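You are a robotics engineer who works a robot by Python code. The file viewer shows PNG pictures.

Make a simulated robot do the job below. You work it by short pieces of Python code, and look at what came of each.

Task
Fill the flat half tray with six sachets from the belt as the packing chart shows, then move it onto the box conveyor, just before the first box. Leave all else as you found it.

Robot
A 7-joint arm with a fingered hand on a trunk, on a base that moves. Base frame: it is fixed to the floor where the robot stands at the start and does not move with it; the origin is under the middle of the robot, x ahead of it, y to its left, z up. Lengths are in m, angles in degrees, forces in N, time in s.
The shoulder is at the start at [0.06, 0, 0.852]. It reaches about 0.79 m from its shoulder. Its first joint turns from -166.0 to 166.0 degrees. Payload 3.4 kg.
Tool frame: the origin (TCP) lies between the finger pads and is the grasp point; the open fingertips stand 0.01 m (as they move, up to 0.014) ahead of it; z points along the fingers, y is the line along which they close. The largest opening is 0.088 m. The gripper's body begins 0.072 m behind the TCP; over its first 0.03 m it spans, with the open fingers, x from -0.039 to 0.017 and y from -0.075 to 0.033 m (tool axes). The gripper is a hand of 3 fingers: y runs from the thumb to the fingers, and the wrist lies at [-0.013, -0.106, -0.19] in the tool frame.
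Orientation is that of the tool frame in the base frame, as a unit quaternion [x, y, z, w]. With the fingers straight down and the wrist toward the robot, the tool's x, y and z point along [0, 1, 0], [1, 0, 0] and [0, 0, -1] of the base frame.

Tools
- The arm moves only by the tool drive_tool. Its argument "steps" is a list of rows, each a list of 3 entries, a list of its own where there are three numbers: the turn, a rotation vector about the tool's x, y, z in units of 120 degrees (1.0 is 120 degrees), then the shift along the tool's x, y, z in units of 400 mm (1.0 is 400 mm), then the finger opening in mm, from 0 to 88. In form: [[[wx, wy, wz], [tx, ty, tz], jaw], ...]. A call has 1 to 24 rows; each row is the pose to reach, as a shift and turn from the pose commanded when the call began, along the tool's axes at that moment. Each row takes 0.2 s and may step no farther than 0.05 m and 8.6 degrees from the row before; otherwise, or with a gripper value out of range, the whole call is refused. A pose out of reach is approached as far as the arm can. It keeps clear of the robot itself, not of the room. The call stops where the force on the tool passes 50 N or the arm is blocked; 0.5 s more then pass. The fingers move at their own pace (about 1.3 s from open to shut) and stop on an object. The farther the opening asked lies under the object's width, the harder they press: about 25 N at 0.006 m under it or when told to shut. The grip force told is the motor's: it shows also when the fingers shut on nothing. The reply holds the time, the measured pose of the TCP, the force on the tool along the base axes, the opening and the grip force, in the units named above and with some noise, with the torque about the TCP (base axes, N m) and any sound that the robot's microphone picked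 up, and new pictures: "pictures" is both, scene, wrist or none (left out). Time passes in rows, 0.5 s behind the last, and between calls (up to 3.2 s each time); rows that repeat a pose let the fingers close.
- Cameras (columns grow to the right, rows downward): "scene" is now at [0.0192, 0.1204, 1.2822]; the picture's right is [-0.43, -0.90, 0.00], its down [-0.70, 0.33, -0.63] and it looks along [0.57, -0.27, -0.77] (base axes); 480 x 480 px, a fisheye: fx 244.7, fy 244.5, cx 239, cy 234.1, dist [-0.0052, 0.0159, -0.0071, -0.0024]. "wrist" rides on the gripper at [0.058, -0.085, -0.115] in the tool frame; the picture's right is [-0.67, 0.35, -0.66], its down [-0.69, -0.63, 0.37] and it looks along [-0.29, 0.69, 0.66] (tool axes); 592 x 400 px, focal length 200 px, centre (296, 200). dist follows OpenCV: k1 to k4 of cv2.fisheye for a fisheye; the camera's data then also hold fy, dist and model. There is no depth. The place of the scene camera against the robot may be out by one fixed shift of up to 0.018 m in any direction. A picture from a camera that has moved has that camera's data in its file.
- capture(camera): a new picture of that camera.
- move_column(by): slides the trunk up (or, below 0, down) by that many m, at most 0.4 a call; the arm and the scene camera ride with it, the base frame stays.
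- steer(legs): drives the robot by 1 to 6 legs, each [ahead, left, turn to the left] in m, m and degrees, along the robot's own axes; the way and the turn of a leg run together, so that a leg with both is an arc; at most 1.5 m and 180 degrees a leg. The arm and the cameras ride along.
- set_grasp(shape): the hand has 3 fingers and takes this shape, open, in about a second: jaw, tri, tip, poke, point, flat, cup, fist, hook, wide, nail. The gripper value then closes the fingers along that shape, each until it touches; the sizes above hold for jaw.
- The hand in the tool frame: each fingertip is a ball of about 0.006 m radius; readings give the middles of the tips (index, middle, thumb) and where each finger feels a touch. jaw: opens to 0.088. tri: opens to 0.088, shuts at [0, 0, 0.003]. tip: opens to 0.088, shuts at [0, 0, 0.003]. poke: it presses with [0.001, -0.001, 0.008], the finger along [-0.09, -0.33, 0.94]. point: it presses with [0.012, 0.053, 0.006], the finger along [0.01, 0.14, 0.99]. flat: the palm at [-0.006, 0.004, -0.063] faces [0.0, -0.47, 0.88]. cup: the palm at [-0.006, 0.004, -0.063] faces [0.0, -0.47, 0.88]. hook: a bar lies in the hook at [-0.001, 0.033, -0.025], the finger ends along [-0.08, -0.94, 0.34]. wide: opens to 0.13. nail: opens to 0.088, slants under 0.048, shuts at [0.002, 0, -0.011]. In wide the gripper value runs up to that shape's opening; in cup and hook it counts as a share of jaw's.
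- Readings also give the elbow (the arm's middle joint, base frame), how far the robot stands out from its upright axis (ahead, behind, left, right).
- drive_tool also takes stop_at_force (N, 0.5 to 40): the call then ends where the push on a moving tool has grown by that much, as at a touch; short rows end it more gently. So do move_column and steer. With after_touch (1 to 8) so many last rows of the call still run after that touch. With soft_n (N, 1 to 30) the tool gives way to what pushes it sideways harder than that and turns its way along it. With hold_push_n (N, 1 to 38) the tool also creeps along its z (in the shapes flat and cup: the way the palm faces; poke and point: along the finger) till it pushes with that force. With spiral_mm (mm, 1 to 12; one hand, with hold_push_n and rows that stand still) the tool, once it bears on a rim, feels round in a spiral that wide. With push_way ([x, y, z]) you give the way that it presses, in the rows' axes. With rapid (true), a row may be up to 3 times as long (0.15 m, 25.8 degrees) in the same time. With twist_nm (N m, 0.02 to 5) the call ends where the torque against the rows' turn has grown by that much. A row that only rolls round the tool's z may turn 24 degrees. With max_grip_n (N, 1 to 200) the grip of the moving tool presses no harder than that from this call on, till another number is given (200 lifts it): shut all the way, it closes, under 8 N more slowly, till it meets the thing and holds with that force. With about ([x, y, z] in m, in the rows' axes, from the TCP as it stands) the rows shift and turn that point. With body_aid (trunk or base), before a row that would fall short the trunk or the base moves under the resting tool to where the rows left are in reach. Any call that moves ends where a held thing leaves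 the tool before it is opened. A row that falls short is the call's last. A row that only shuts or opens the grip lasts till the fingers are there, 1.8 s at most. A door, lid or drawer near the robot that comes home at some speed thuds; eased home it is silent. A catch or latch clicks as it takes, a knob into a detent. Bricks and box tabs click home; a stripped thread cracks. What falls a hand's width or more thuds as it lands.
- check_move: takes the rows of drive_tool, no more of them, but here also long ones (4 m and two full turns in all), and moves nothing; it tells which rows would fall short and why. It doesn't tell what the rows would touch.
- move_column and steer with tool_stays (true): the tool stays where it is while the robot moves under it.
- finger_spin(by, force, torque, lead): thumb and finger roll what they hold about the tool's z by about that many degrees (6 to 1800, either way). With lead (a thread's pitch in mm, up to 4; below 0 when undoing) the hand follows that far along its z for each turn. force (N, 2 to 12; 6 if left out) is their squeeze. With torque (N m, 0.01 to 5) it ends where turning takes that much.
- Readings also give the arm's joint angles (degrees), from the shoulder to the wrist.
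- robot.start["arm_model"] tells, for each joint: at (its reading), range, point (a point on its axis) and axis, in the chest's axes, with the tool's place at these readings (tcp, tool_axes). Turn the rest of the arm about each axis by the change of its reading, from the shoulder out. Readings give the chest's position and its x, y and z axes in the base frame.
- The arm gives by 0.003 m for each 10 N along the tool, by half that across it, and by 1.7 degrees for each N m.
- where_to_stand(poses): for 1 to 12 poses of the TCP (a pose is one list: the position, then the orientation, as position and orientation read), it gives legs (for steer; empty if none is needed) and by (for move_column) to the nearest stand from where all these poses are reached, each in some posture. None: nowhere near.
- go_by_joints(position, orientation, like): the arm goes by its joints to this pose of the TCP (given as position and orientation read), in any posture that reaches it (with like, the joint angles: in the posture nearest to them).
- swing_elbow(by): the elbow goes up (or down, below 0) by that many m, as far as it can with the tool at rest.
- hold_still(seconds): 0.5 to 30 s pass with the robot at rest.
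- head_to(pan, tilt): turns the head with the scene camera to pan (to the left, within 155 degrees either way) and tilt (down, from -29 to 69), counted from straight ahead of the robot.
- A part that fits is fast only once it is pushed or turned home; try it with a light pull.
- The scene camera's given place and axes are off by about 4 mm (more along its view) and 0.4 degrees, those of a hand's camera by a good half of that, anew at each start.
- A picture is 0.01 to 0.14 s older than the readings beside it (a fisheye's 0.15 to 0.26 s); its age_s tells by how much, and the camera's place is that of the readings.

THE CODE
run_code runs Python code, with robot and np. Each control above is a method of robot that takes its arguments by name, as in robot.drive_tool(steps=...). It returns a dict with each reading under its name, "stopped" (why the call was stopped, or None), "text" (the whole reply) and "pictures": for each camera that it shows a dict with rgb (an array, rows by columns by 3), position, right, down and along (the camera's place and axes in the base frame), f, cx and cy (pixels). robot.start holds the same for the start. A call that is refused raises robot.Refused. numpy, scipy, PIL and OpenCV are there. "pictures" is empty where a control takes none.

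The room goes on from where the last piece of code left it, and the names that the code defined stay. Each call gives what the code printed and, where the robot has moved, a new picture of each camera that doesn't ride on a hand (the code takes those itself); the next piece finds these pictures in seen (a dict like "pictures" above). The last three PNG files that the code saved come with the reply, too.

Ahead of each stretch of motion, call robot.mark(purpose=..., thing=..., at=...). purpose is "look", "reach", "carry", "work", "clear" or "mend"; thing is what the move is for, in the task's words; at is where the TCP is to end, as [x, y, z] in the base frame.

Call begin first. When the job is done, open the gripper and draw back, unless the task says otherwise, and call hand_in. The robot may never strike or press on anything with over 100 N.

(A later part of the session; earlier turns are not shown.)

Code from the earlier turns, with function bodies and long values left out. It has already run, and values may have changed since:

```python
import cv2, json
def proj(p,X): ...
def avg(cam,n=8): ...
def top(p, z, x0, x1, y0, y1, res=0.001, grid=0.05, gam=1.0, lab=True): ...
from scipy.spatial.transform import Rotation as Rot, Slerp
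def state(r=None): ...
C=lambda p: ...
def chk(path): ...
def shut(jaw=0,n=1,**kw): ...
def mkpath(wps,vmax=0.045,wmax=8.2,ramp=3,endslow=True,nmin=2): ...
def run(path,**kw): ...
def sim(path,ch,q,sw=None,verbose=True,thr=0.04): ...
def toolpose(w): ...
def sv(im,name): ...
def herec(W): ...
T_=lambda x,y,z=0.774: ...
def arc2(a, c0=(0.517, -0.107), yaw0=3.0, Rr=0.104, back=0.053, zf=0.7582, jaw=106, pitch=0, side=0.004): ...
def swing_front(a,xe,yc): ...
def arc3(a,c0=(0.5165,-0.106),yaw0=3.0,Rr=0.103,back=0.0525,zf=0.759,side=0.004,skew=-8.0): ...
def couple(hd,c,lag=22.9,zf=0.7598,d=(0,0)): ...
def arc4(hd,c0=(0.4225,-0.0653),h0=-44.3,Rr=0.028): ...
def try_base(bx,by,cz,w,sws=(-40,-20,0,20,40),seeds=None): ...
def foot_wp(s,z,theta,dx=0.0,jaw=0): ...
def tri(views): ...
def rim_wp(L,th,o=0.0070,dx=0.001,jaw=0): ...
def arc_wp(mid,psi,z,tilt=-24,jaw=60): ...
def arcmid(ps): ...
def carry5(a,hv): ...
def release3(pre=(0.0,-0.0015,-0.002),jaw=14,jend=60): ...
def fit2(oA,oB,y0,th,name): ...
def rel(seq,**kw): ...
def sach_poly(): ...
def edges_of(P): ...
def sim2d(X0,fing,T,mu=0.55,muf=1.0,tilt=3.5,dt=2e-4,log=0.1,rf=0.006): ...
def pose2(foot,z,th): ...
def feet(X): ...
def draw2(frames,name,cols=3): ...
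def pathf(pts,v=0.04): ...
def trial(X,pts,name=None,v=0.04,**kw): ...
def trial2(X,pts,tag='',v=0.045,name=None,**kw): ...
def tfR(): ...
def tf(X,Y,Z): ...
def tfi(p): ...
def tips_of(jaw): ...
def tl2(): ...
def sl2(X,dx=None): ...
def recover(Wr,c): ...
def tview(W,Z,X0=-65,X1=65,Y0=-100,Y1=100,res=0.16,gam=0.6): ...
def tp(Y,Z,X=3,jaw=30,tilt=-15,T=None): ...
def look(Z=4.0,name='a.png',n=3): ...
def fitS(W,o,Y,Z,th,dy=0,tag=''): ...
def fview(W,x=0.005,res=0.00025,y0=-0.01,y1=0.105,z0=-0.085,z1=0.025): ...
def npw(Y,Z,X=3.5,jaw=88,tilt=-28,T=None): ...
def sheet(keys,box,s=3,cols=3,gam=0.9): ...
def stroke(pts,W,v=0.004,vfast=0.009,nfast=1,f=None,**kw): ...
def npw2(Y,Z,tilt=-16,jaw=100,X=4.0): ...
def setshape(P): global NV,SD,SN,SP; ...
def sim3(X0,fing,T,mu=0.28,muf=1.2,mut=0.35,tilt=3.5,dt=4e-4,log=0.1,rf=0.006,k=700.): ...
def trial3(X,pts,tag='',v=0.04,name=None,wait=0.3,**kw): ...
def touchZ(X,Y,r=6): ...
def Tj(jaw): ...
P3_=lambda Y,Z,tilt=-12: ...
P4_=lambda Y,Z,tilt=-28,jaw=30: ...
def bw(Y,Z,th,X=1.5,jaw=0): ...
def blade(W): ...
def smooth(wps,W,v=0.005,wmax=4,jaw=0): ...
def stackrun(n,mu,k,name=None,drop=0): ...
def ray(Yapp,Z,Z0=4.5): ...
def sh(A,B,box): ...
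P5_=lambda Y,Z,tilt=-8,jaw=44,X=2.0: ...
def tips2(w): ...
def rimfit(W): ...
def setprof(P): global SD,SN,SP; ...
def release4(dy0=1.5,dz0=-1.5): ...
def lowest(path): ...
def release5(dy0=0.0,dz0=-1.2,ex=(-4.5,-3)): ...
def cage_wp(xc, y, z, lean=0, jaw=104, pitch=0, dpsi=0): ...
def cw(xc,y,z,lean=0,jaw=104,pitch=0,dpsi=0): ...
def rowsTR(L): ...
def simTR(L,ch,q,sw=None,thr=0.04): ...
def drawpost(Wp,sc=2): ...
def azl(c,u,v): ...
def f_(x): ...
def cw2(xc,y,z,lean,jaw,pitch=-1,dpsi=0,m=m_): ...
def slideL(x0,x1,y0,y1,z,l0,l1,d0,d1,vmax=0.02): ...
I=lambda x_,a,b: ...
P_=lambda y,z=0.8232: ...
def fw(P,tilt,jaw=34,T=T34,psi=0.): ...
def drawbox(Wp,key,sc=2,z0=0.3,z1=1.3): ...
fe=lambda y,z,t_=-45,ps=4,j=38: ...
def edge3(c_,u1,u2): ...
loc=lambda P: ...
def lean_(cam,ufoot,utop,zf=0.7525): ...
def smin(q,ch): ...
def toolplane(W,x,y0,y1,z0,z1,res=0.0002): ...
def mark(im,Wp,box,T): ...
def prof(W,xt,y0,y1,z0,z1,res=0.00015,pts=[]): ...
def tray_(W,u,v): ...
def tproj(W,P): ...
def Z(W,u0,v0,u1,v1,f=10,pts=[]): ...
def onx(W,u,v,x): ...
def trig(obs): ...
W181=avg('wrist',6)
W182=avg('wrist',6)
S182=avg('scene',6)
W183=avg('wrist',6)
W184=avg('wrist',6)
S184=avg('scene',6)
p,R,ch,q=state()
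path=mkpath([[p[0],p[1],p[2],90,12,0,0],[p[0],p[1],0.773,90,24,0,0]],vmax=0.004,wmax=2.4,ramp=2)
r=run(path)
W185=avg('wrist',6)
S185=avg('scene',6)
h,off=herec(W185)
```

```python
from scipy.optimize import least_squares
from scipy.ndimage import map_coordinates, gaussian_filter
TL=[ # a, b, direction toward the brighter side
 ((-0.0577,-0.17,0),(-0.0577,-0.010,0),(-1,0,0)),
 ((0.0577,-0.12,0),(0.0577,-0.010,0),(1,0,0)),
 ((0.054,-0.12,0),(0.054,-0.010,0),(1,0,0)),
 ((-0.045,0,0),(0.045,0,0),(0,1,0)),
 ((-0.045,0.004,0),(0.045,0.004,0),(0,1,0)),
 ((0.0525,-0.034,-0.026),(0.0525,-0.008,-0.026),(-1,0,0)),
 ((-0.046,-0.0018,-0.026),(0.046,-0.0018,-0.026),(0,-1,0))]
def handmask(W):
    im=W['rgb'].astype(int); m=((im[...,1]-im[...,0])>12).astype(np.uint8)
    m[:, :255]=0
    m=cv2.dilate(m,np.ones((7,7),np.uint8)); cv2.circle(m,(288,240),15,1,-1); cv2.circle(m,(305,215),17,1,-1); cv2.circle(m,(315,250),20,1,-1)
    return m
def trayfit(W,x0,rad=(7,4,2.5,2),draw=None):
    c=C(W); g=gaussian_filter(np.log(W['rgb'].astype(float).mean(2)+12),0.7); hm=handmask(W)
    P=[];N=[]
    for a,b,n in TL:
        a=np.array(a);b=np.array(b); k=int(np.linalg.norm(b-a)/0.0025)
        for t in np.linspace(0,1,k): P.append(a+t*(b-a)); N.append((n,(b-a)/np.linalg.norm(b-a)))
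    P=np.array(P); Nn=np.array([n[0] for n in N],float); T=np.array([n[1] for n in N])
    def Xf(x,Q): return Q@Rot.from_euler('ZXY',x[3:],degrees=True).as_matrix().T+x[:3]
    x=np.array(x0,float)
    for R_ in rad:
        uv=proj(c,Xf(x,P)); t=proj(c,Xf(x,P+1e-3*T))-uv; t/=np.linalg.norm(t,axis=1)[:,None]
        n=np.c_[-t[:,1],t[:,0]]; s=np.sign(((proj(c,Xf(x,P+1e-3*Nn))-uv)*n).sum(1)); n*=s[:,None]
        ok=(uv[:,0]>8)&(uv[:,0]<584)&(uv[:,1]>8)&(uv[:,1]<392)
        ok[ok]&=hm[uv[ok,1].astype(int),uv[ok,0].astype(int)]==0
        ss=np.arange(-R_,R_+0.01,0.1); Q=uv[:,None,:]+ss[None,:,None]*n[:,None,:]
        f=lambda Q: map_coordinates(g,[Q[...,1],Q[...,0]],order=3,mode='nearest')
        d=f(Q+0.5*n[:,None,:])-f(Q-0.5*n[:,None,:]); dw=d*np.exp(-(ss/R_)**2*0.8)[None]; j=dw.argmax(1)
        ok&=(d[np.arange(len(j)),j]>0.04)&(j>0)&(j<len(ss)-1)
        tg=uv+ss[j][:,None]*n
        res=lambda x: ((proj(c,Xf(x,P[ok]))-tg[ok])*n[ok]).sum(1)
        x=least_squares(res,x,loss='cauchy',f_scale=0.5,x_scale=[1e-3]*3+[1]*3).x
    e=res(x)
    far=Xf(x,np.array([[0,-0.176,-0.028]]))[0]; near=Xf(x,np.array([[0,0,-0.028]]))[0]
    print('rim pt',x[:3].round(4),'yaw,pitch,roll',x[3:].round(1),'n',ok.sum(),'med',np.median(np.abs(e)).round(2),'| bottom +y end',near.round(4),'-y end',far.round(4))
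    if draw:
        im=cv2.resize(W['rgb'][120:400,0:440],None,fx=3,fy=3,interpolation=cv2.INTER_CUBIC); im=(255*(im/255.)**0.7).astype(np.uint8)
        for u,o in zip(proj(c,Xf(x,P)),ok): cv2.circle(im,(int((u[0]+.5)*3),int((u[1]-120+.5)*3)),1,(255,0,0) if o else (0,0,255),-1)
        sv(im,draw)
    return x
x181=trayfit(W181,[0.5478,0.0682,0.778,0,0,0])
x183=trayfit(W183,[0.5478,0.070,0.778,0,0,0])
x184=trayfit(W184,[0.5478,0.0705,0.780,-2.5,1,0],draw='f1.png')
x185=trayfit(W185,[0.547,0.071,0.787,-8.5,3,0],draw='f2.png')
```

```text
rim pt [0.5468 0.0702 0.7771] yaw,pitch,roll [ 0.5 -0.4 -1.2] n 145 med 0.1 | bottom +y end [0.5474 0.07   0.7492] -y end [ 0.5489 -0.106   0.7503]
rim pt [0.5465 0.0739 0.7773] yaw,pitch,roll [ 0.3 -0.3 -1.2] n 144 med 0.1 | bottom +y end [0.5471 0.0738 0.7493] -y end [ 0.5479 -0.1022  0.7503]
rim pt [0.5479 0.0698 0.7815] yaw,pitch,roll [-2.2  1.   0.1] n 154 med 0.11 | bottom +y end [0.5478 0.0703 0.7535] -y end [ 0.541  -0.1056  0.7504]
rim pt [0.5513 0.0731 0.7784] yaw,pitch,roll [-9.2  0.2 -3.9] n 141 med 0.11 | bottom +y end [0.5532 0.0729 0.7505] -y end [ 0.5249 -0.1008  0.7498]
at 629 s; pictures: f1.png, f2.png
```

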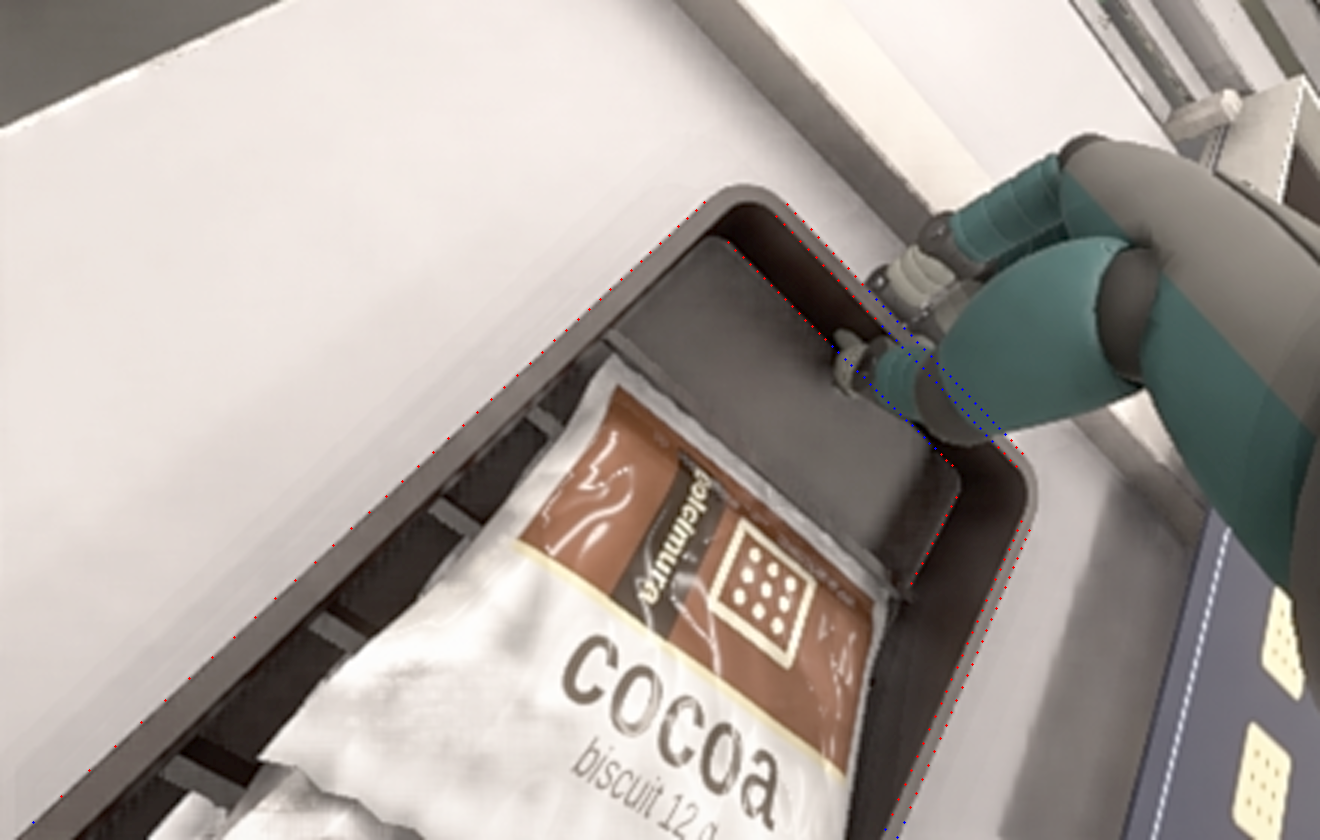

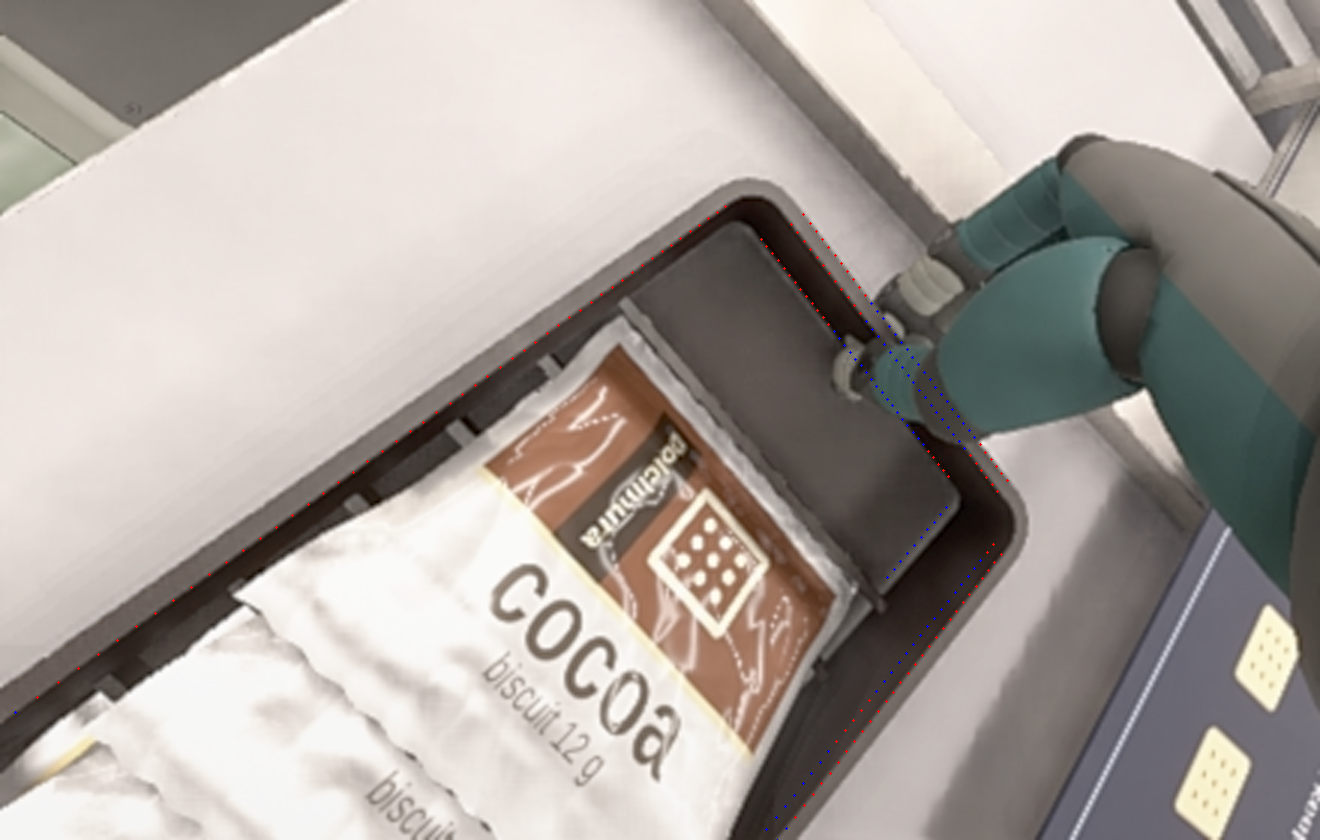

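```python
for z,pt in ((0.790,4),(0.793,5),(0.790,2),(0.788,0)):
    x185=trayfit(W185,[0.5455,0.0715,z,-8.5,pt,0],rad=(4,3,2.5,2))
x185=trayfit(W185,[0.5455,0.0715,0.791,-8.5,4,0],rad=(4,3,2.5,2),draw='f2.png')
```

```text
rim pt [0.5466 0.0721 0.784 ] yaw,pitch,roll [-9.1  0.7 -3.7] n 137 med 0.09 | bottom +y end [0.5485 0.0721 0.756 ] -y end [ 0.5206 -0.1017  0.754 ]
rim pt [0.5465 0.0708 0.7882] yaw,pitch,roll [-9.2  1.3 -4.6] n 169 med 0.06 | bottom +y end [0.5488 0.0711 0.7603] -y end [ 0.5207 -0.1026  0.7562]
rim pt [0.5466 0.0721 0.784 ] yaw,pitch,roll [-9.1  0.7 -3.7] n 137 med 0.09 | bottom +y end [0.5484 0.0721 0.756 ] -y end [ 0.5206 -0.1017  0.754 ]
rim pt [0.5466 0.0721 0.7839] yaw,pitch,roll [-9.1  0.7 -3.7] n 137 med 0.09 | bottom +y end [0.5485 0.0721 0.756 ] -y end [ 0.5206 -0.1017  0.754 ]
rim pt [0.5466 0.0721 0.784 ] yaw,pitch,roll [-9.1  0.7 -3.7] n 137 med 0.09 | bottom +y end [0.5484 0.0721 0.7561] -y end [ 0.5206 -0.1017  0.754 ]
at 629 s; pictures: f2.png
```

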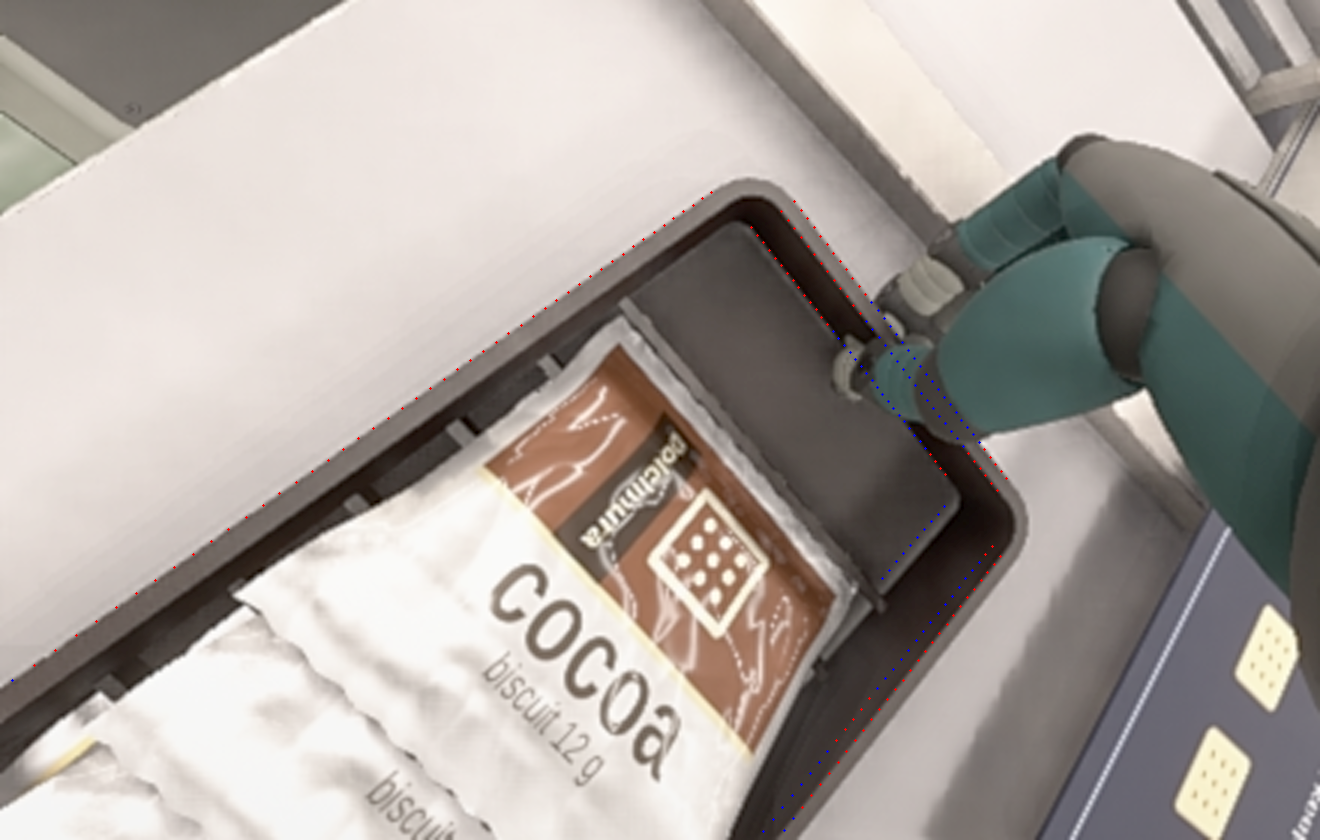

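```python
p,R,ch,q=state()
path=mkpath([[p[0],p[1],p[2],90,24,0,0],[p[0],p[1],0.781,93,25,0,0],[p[0],p[1],0.786,99.5,26,0,0]],vmax=0.003,wmax=2.2,ramp=2)
print(len(path))
r=run(path)
print(r['fingertips'],r.get('touch'))
W186=avg('wrist',3)
def best(W,x0,draw=None):
    import io,contextlib
    out=[]
    for dz in (-0.003,0,0.003):
        for dp in (-2,1):
            s=io.StringIO()
            with contextlib.redirect_stdout(s): x=trayfit(W,np.array(x0)+[0,0,dz,0,dp,0],rad=(4,3,2.5,2))
            t=s.getvalue(); out.append((int(t.split(' n ')[1].split()[0]),x))
    n,x=max(out,key=lambda a:a[0]); return trayfit(W,x,rad=(2,2),draw=draw)
def carried(x,Wa,Wb):
    pa,Ra=toolpose(Wa); pb,Rb=toolpose(Wb); D=Rb@Ra.T
    return np.r_[pb+D@(x[:3]-pa),Rot.from_matrix(D@Rot.from_euler('ZXY',x[3:],degrees=True).as_matrix()).as_euler('ZXY',degrees=True)]
x185=best(W185,[0.5465,0.0708,0.7882,-9.2,1.3,-4.6])
print('rigid prediction',carried(x185,W185,W186).round(4))
x186=best(W186,carried(x185,W185,W186),draw='f1.png')
W187=avg('wrist',6)
print('rigid prediction',carried(x186,W186,W187).round(4))
x187=best(W187,x186)
for b in ((130,270,260,370),(225,165,275,205)): print(sh(W186,W187,b))
```

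```text
6
t 630.4 pos [0.5451, 0.0718, 0.7857] q [-0.08, 0.971, -0.226, -0.02] F [-0.1, 0.0, -0.3] w 0.0 gf 14.1 stopped None
   joints [10.7, 44.7, 14.9, 68.3, 0.1, 73.7, -97.8] elbow [0.2736, 0.049, 1.0848] chest [0.0093, 0.0803, 0.9218] base [0.0087, 0.0798, 0.1]
   >> touch: [[0.0029, 0.0004, 0.0045], [-0.0065, -0.0003, 0.0071], [-0.0001, -0.004, -0.0015]]
   >> joints allow a turn about the tool's z of: [240.0, -40.0]
[[0.003, 0.0032, 0.0028], [-0.0089, 0.0022, 0.0032], [-0.0002, -0.0069, 0.0025]] [[0.0029, 0.0004, 0.0045], [-0.0065, -0.0003, 0.0071], [-0.0001, -0.004, -0.0015]]
rim pt [0.5465 0.0707 0.7882] yaw,pitch,roll [-9.2  1.2 -4.5] n 167 med 0.1 | bottom +y end [0.5487 0.071  0.7603] -y end [ 0.5207 -0.1028  0.7568]
rigid prediction [ 0.5481  0.0716  0.7998 -0.825  -0.9954 -0.7322]
rim pt [0.5486 0.0719 0.7991] yaw,pitch,roll [-0.3 -1.5  1. ] n 167 med 0.1 | bottom +y end [0.5481 0.0712 0.7711] -y end [ 0.5473 -0.1048  0.7756]
rigid prediction [ 0.5486  0.0719  0.7991 -0.2696 -1.4587  1.0464]
rim pt [0.5486 0.0719 0.7991] yaw,pitch,roll [-0.3 -1.5  1. ] n 167 med 0.1 | bottom +y end [0.5481 0.0712 0.7711] -y end [ 0.5473 -0.1048  0.7756]
(array([-0.   ,  0.002], dtype=float32), 1.0)
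(array([-0.002,  0.005], dtype=float32), 1.0)
at 630 s; pictures: scene, f1.png
```

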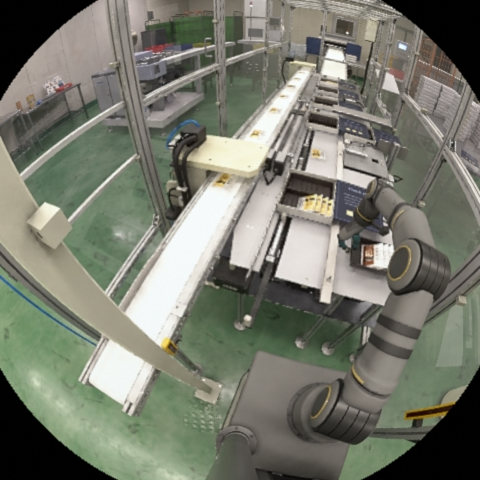

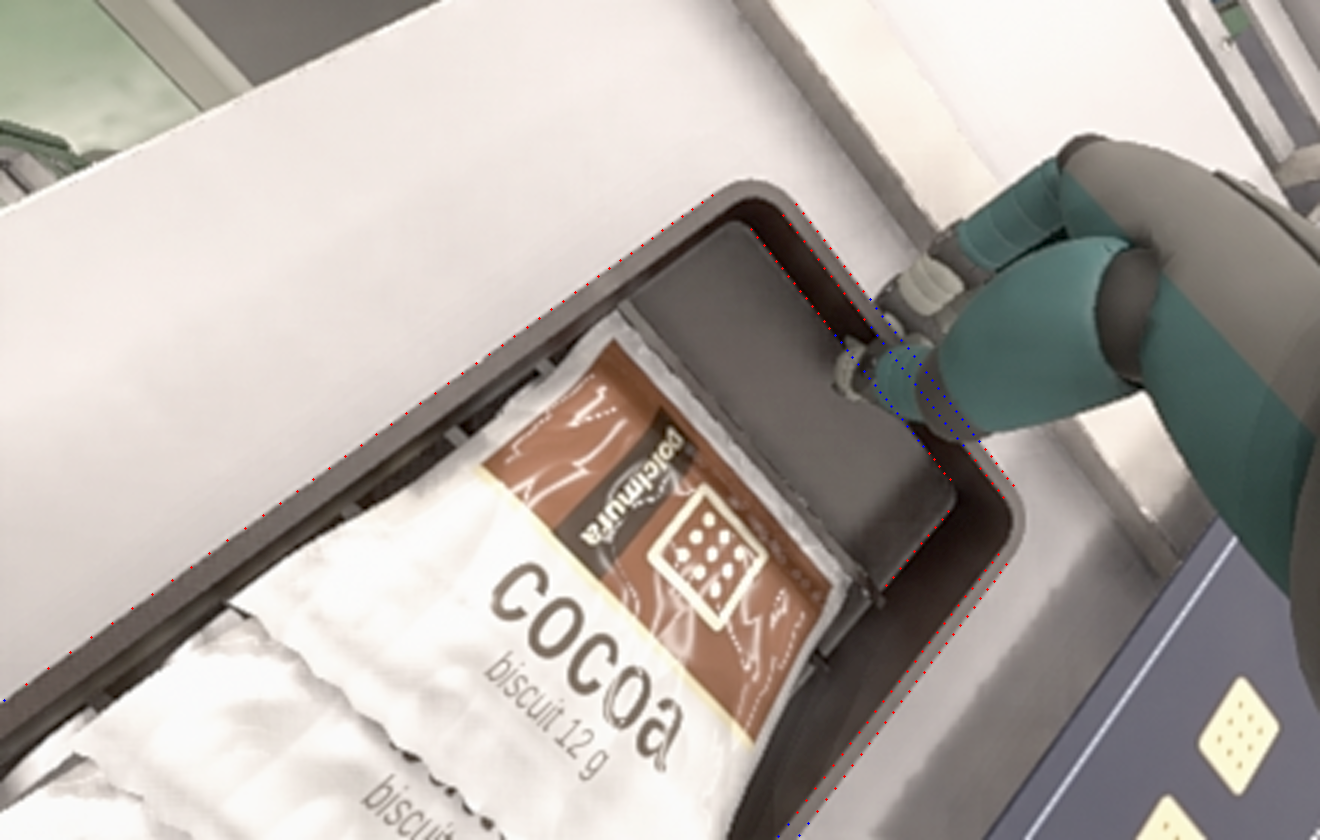

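```python
p,R,ch,q=state()
wps=[[p[0],p[1],p[2],99.5,26,0,0],[0.5455,0.076,0.797,99.5,25.7,0,0],[0.547,0.10,0.805,99.5,25.5,0,0],[0.551,0.20,0.806,99.5,25.5,0,0],[0.555,0.322,0.804,99.5,25.5,0,0]]
pathC=mkpath(wps,vmax=0.017,ramp=5)
print(len(pathC)); print(np.round(pathC[:,:3],4)); qe=sim(pathC,ch,q); chk(pathC)
sim(mkpath([wps[-1],[0.555,0.322,0.775,99.5,24,0,0],[0.555,0.322,0.765,90,0,0,0]],vmax=0.005,wmax=3),ch,qe)
```

```text
20
[[0.5452 0.0724 0.7889]
 [0.5454 0.0746 0.795 ]
 [0.5459 0.0821 0.8009]
 [0.5467 0.0946 0.8045]
 [0.5475 0.1108 0.8052]
 [0.5483 0.127  0.8055]
 [0.5489 0.1433 0.8057]
 [0.5495 0.1595 0.8059]
 [0.5501 0.1758 0.806 ]
 [0.5507 0.192  0.806 ]
 [0.5513 0.2083 0.806 ]
 [0.5519 0.2245 0.8059]
 [0.5524 0.2408 0.8058]
 [0.553  0.257  0.8055]
 [0.5535 0.2733 0.8052]
 [0.554  0.2895 0.8049]
 [0.5544 0.3025 0.8046]
 [0.5547 0.3123 0.8043]
 [0.5549 0.3188 0.8041]
 [0.555  0.322  0.804 ]]
 rows 20 bad 0 qend [-21.  68.  16.  23.  -3.  90. -71.] qmin [-21.  44.  15.  23.  -3.  74. -98.] qmax [ 11.  68.  17.  68.   1.  90. -71.] maxstep [2. 3. 0. 5. 0. 2. 2.] elbow [0.3  0.18 0.99]
  near: {'table': (0.024, 'tip'), 'rail': (0.016, 'tip'), 'sideguide': (0.023, 'tip'), 'tray': (-0.004, 'tip'), 'stack': (-0.006, 'thumb')}
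check: every row is in reach
fingertips at the last pose, as now bent (base frame): [[0.552, 0.324, 0.8], [0.564, 0.325, 0.799], [0.556, 0.316, 0.805]]
 rows 17 bad 0 qend [  1.  54.  29.  66.  15.  55. -83.] qmin [-21.  54.  16.  23.  -3.  55. -83.] qmax [  1.  68.  29.  66.  15.  90. -71.] maxstep [2. 2. 2. 6. 2. 4. 2.] elbow [0.3  0.09 1.05]
  near: {'table': (0.004, 'tip'), 'sideguide': (0.005, 'tip')}
at 630 s; pictures: scene
```

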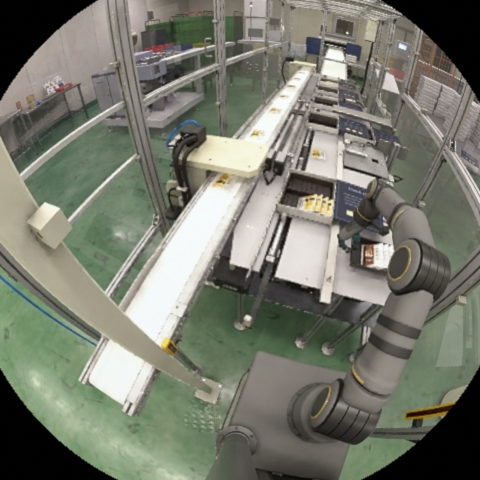

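```python
robot.mark(purpose='carry',thing='filled half tray',at=[0.556,0.323,0.765])
r=run(pathC)
print(r['fingertips'],r.get('touch'))
W188=avg('wrist',6)
sv(cv2.resize(W188['rgb'],None,fx=2,fy=2,interpolation=cv2.INTER_CUBIC),'w188.png')
print('rigid prediction',carried(x187,W187,W188).round(4))
x188=best(W188,carried(x187,W187,W188))
h,off=herec(W188); print(h,off)
sv(top(C(W188),0.750,0.38,0.74,0.12,0.48,0.00035,0.02,0.8),'t1.png')
S188=avg('scene',8)
sv(cv2.resize(S188['rgb'][160:310,220:400],None,fx=6,fy=6,interpolation=cv2.INTER_CUBIC),'s188.png')
```

```text
t 634.9 pos [0.5545, 0.3244, 0.8031] q [-0.081, 0.972, -0.22, -0.019] F [0.3, 0.1, -1.1] w 0.0 gf 14.1 stopped None
   joints [-20.9, 69.0, 16.6, 21.6, -2.9, 90.4, -71.3] elbow [0.3025, 0.1797, 0.9853] chest [0.0085, 0.0814, 0.9219] base [0.0087, 0.0798, 0.1]
   >> touch: [[0.0035, -0.0003, 0.004], [-0.0061, 0.0013, 0.0064], [-0.0007, -0.0039, -0.0003]]
   >> joints allow a turn about the tool's z of: [150.0, 0.0]
[[0.004, 0.0028, 0.003], [-0.008, 0.0036, 0.0032], [-0.0012, -0.0056, 0.0022]] [[0.0035, -0.0003, 0.004], [-0.0061, 0.0013, 0.0064], [-0.0007, -0.0039, -0.0003]]
rigid prediction [ 0.5589  0.323   0.816  -0.1082 -0.89    1.2228]
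rim pt [0.5567 0.3244 0.8153] yaw,pitch,roll [ -0.5 -10.2   1.5] n 108 med 0.1 | bottom +y end [0.5559 0.3195 0.7878] -y end [0.5545 0.1463 0.819 ]
[ 0.5545  0.3244  0.8031 99.5    25.5     0.      0.    ] [-0.0017  0.001   0.0005]
at 635 s; pictures: scene, w188.png, t1.png, s188.png
```

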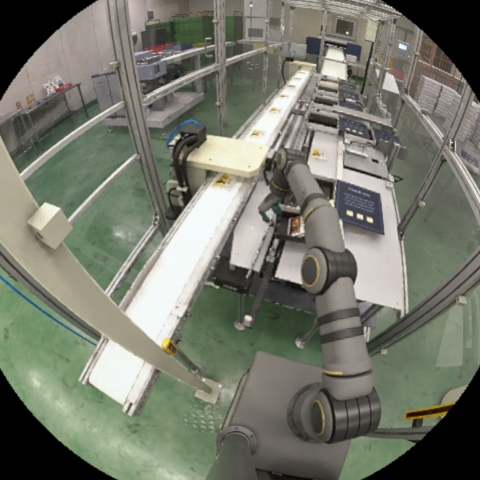

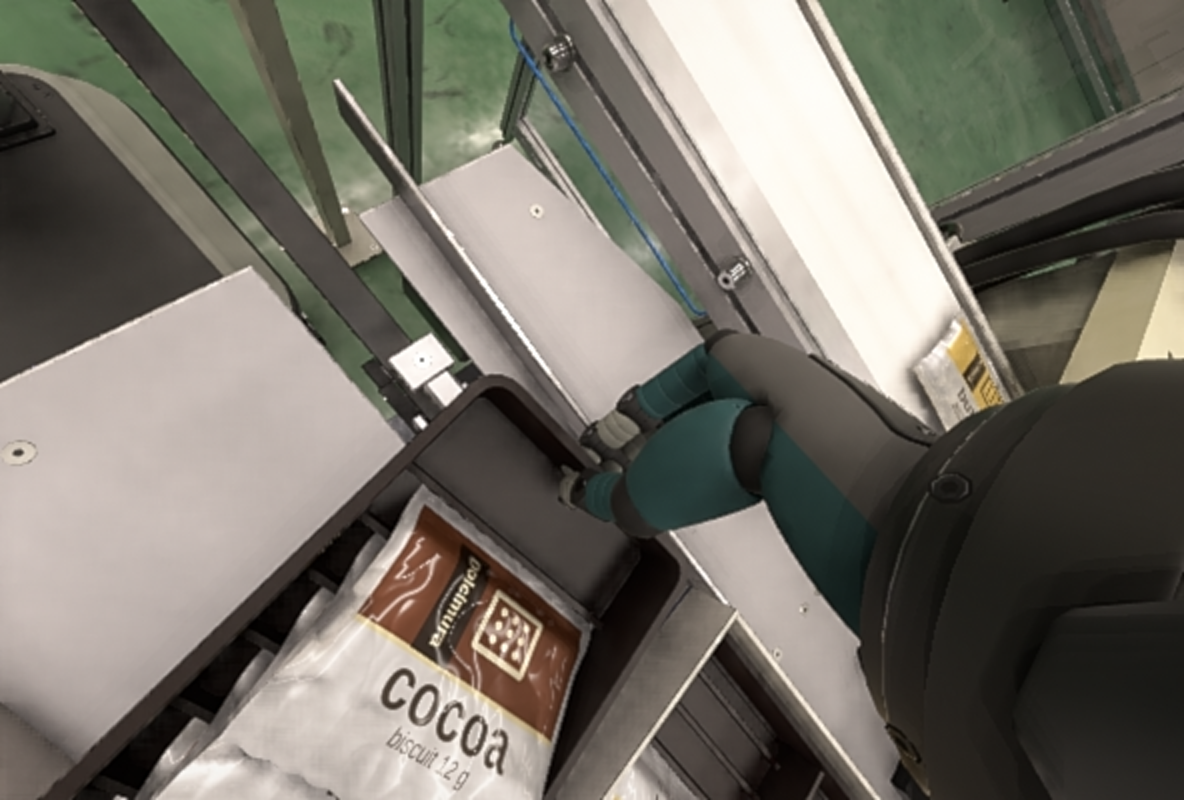

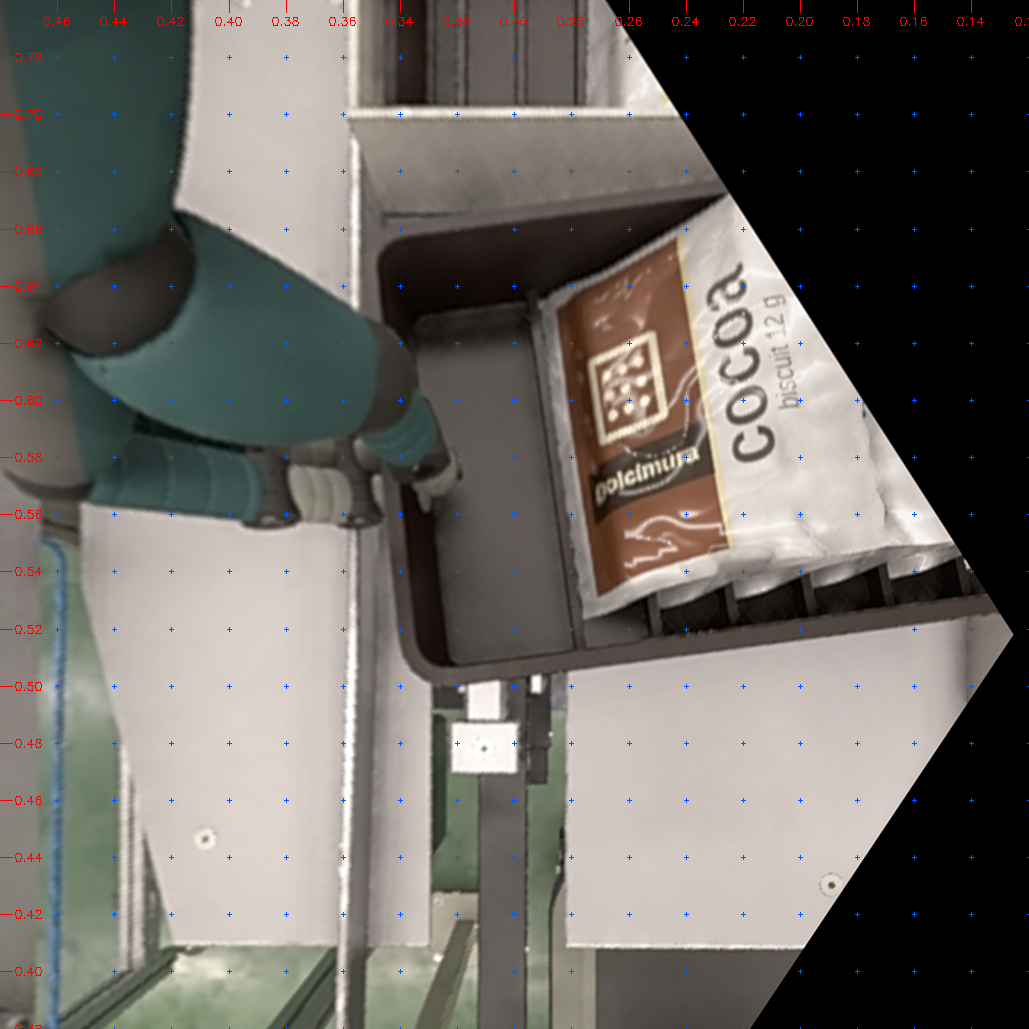

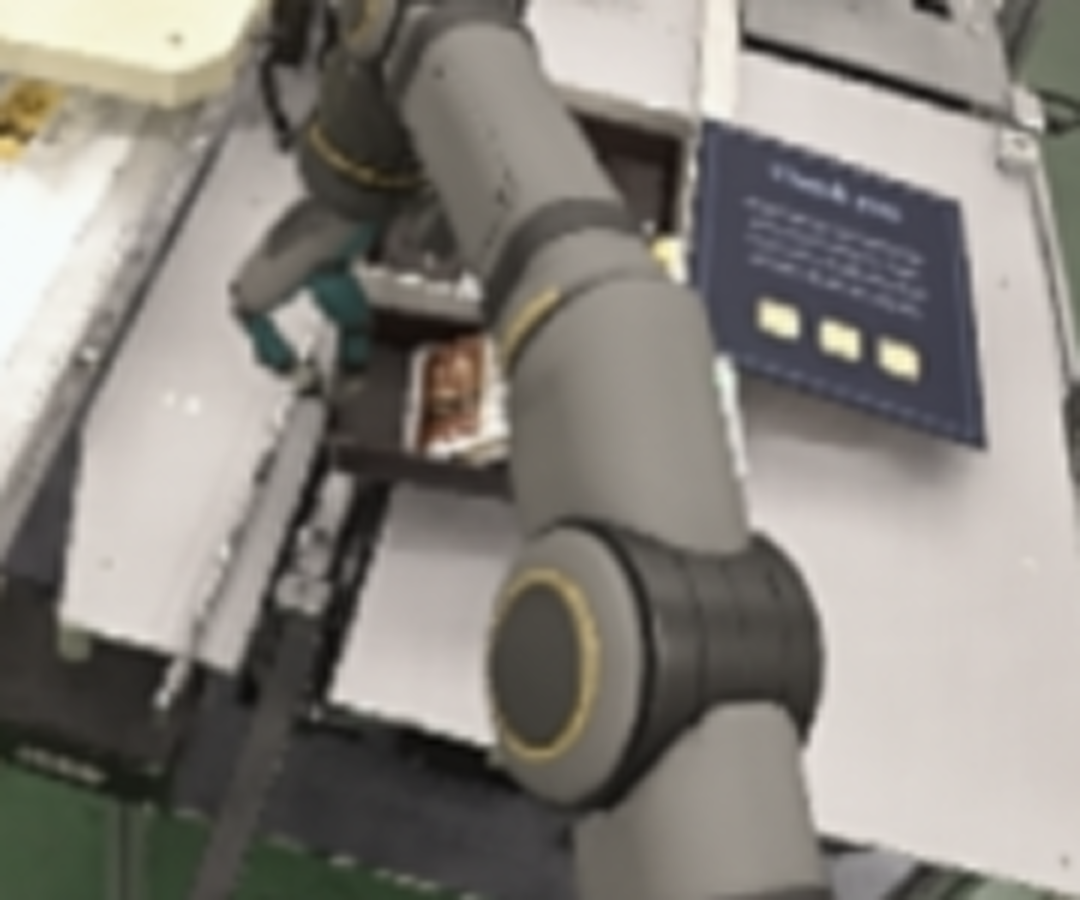

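```python
for yw,rl in ((6,3),(7.5,4),(8,2)):
    x188=best(W188,[0.558,0.3235,0.816,yw,-1,rl])
x188=best(W188,[0.558,0.3235,0.816,7.5,-1,4],draw='f1.png')
print('cam',C(W188)['position'])
sv(top(C(W188),0.768,0.36,0.70,0.26,0.40,0.0003,0.01,0.8),'t1.png')
sv(top(C(W187),0.768,0.36,0.70,0.10,0.40,0.0003,0.01,0.8),'t2.png')
```

```text
rim pt [0.5599 0.3239 0.814 ] yaw,pitch,roll [ 7.6 -0.3  5.2] n 161 med 0.1 | bottom +y end [0.5574 0.3234 0.7861] -y end [0.5807 0.149  0.787 ]
rim pt [0.5599 0.3239 0.814 ] yaw,pitch,roll [ 7.6 -0.3  5.2] n 161 med 0.1 | bottom +y end [0.5574 0.3234 0.7861] -y end [0.5807 0.149  0.787 ]
rim pt [0.5599 0.3239 0.814 ] yaw,pitch,roll [ 7.6 -0.3  5.2] n 161 med 0.1 | bottom +y end [0.5574 0.3234 0.7861] -y end [0.5807 0.149  0.7869]
rim pt [0.5599 0.3239 0.814 ] yaw,pitch,roll [ 7.6 -0.3  5.2] n 161 med 0.1 | bottom +y end [0.5574 0.3234 0.7861] -y end [0.5807 0.149  0.787 ]
cam [0.5114 0.2861 0.9507]
at 635 s; pictures: f1.png, t1.png, t2.png
```

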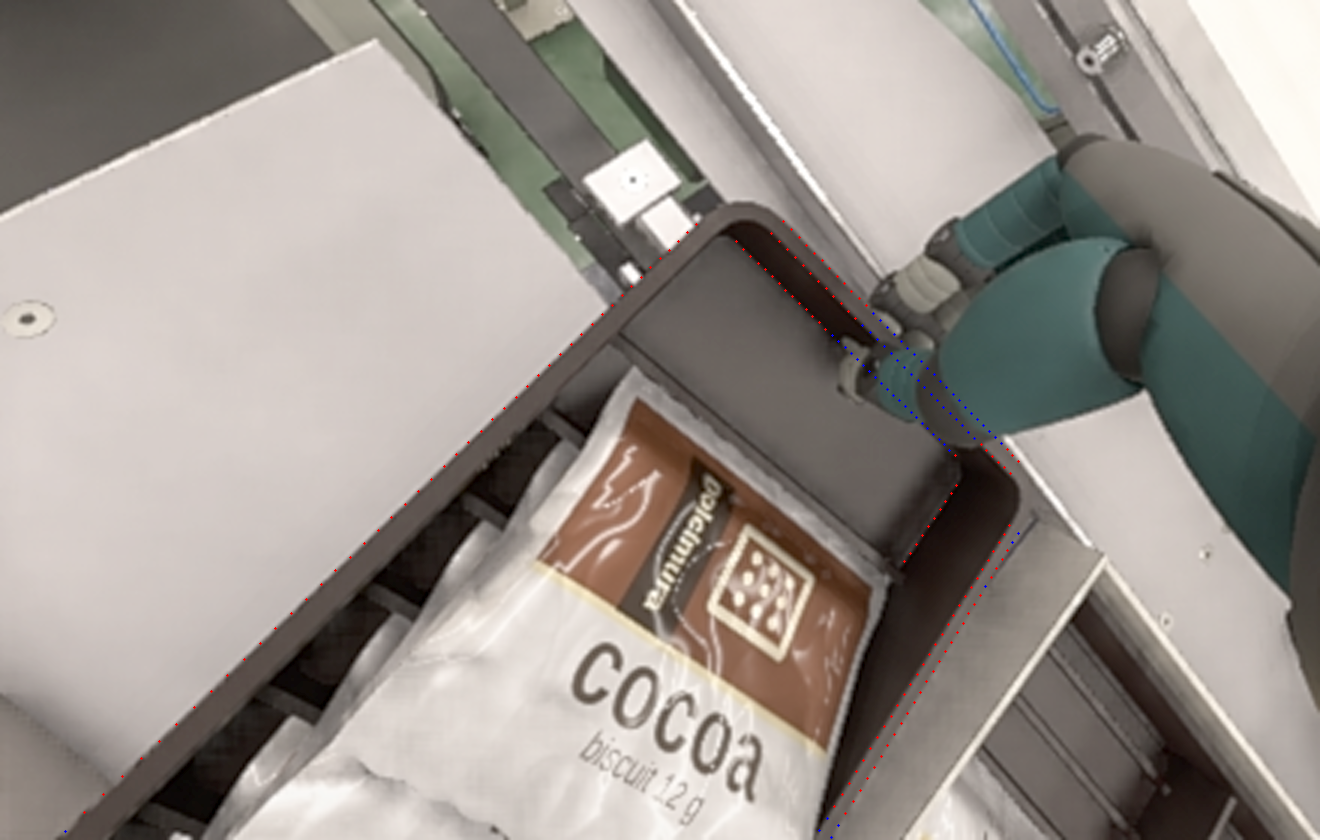

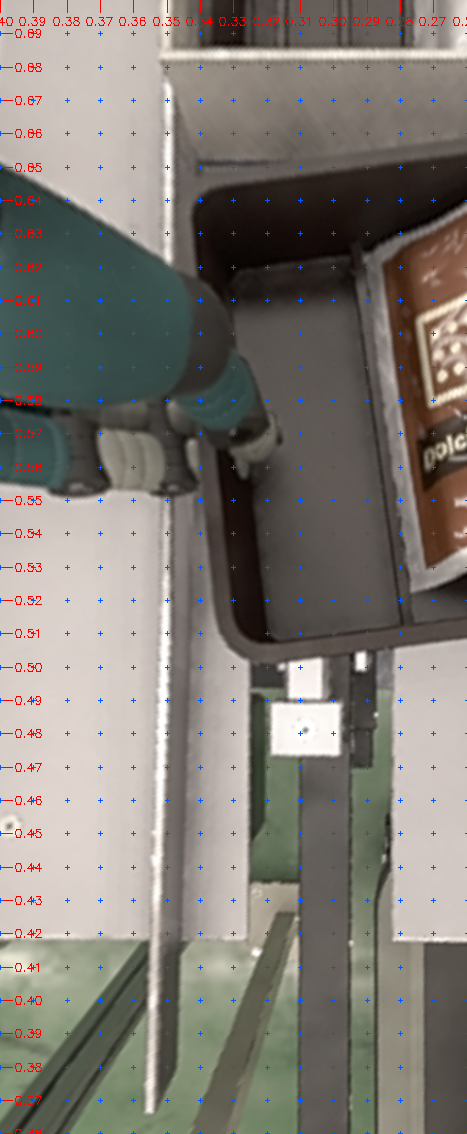

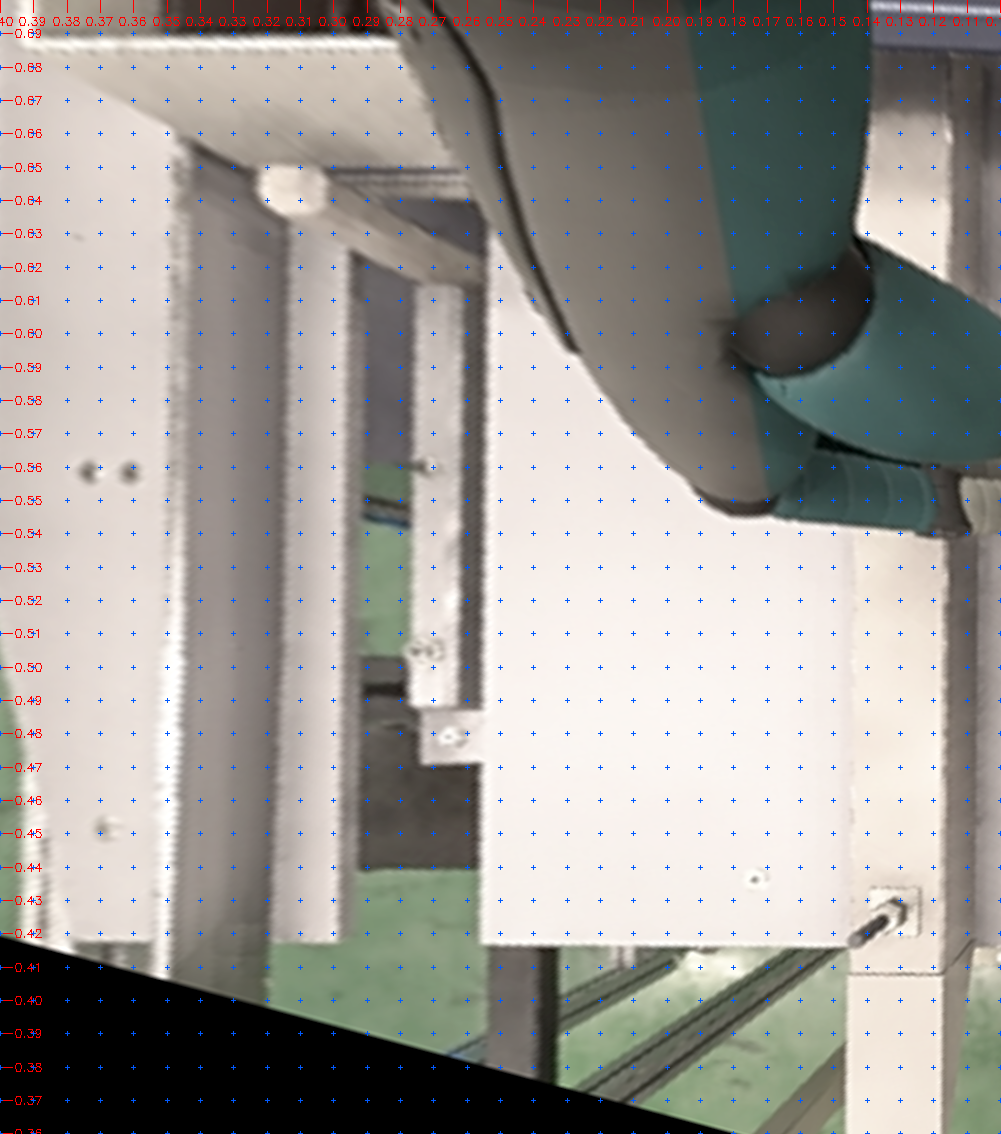

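```python
p,R,ch,q=state()
wps=[[p[0],p[1],p[2],99.5,25.5,0,0],[0.5565,0.3265,0.7985,93,25,0,0],[0.559,0.328,0.792,91,24.5,0,0],[0.561,0.328,0.783,91,24,0,0]]
path=mkpath(wps,vmax=0.004,wmax=2.2,ramp=2)
print(len(path)); sim(path,ch,q)
r=run(path,stop_at_force=4)
print(r['fingertips'],r.get('touch'))
W189=avg('wrist',6)
sv(cv2.resize(W189['rgb'],None,fx=2,fy=2,interpolation=cv2.INTER_CUBIC),'w189.png')
print('rigid prediction',carried(x188,W188,W189).round(4))
x189=best(W189,carried(x188,W188,W189),draw='f1.png')
h,off=herec(W189); print(h,off)
sv(top(C(W189),0.750,0.38,0.72,0.12,0.40,0.00035,0.02,0.8),'t1.png')
```

```text
9
 rows 9 bad 0 qend [-19.  61.  16.  40.  -2.  75. -65.] qmin [-21.  60.  16.  22.  -3.  75. -71.] qmax [-19.  69.  17.  40.  -2.  90. -64.] maxstep [1. 3. 0. 5. 0. 3. 2.] elbow [0.3  0.17 1.02]
  near: {'table': (0.019, 'tip'), 'sideguide': (0.003, 'tip')}
t 637.2 pos [0.5617, 0.3271, 0.7824] q [-0.008, 0.978, -0.21, -0.001] F [-0.7, -0.1, -1.3] w 0.0 gf 14.5 stopped None
   joints [-18.4, 61.0, 15.9, 39.9, -2.2, 74.8, -64.8] elbow [0.2982, 0.1636, 1.0175] chest [0.0085, 0.0813, 0.9219] base [0.0087, 0.0798, 0.1]
   >> touch: [[0.0051, 0.001, 0.0036], [-0.0065, 0.0002, 0.0075], [0.0004, -0.0029, -0.0007]]
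   >> joints allow a turn about the tool's z of: [140.0, 0.0]
[[0.0041, 0.0036, 0.0027], [-0.0077, 0.0036, 0.0026], [0.0009, -0.0059, 0.0018]] [[0.0051, 0.001, 0.0036], [-0.0065, 0.0002, 0.0075], [0.0004, -0.0029, -0.0007]]
rigid prediction [ 0.5664  0.3262  0.7951 -0.2416  0.8621  1.1745]
rim pt [0.5714 0.3271 0.7889] yaw,pitch,roll [-4.6  0.8  0.3] n 153 med 0.16 | bottom +y end [0.5713 0.3275 0.7609] -y end [0.5573 0.152  0.7584]
[ 0.5617  0.3271  0.7824 91.     24.      0.      0.    ] [-0.0018  0.0006 -0.0011]
at 638 s; pictures: scene, w189.png, f1.png, t1.png
```

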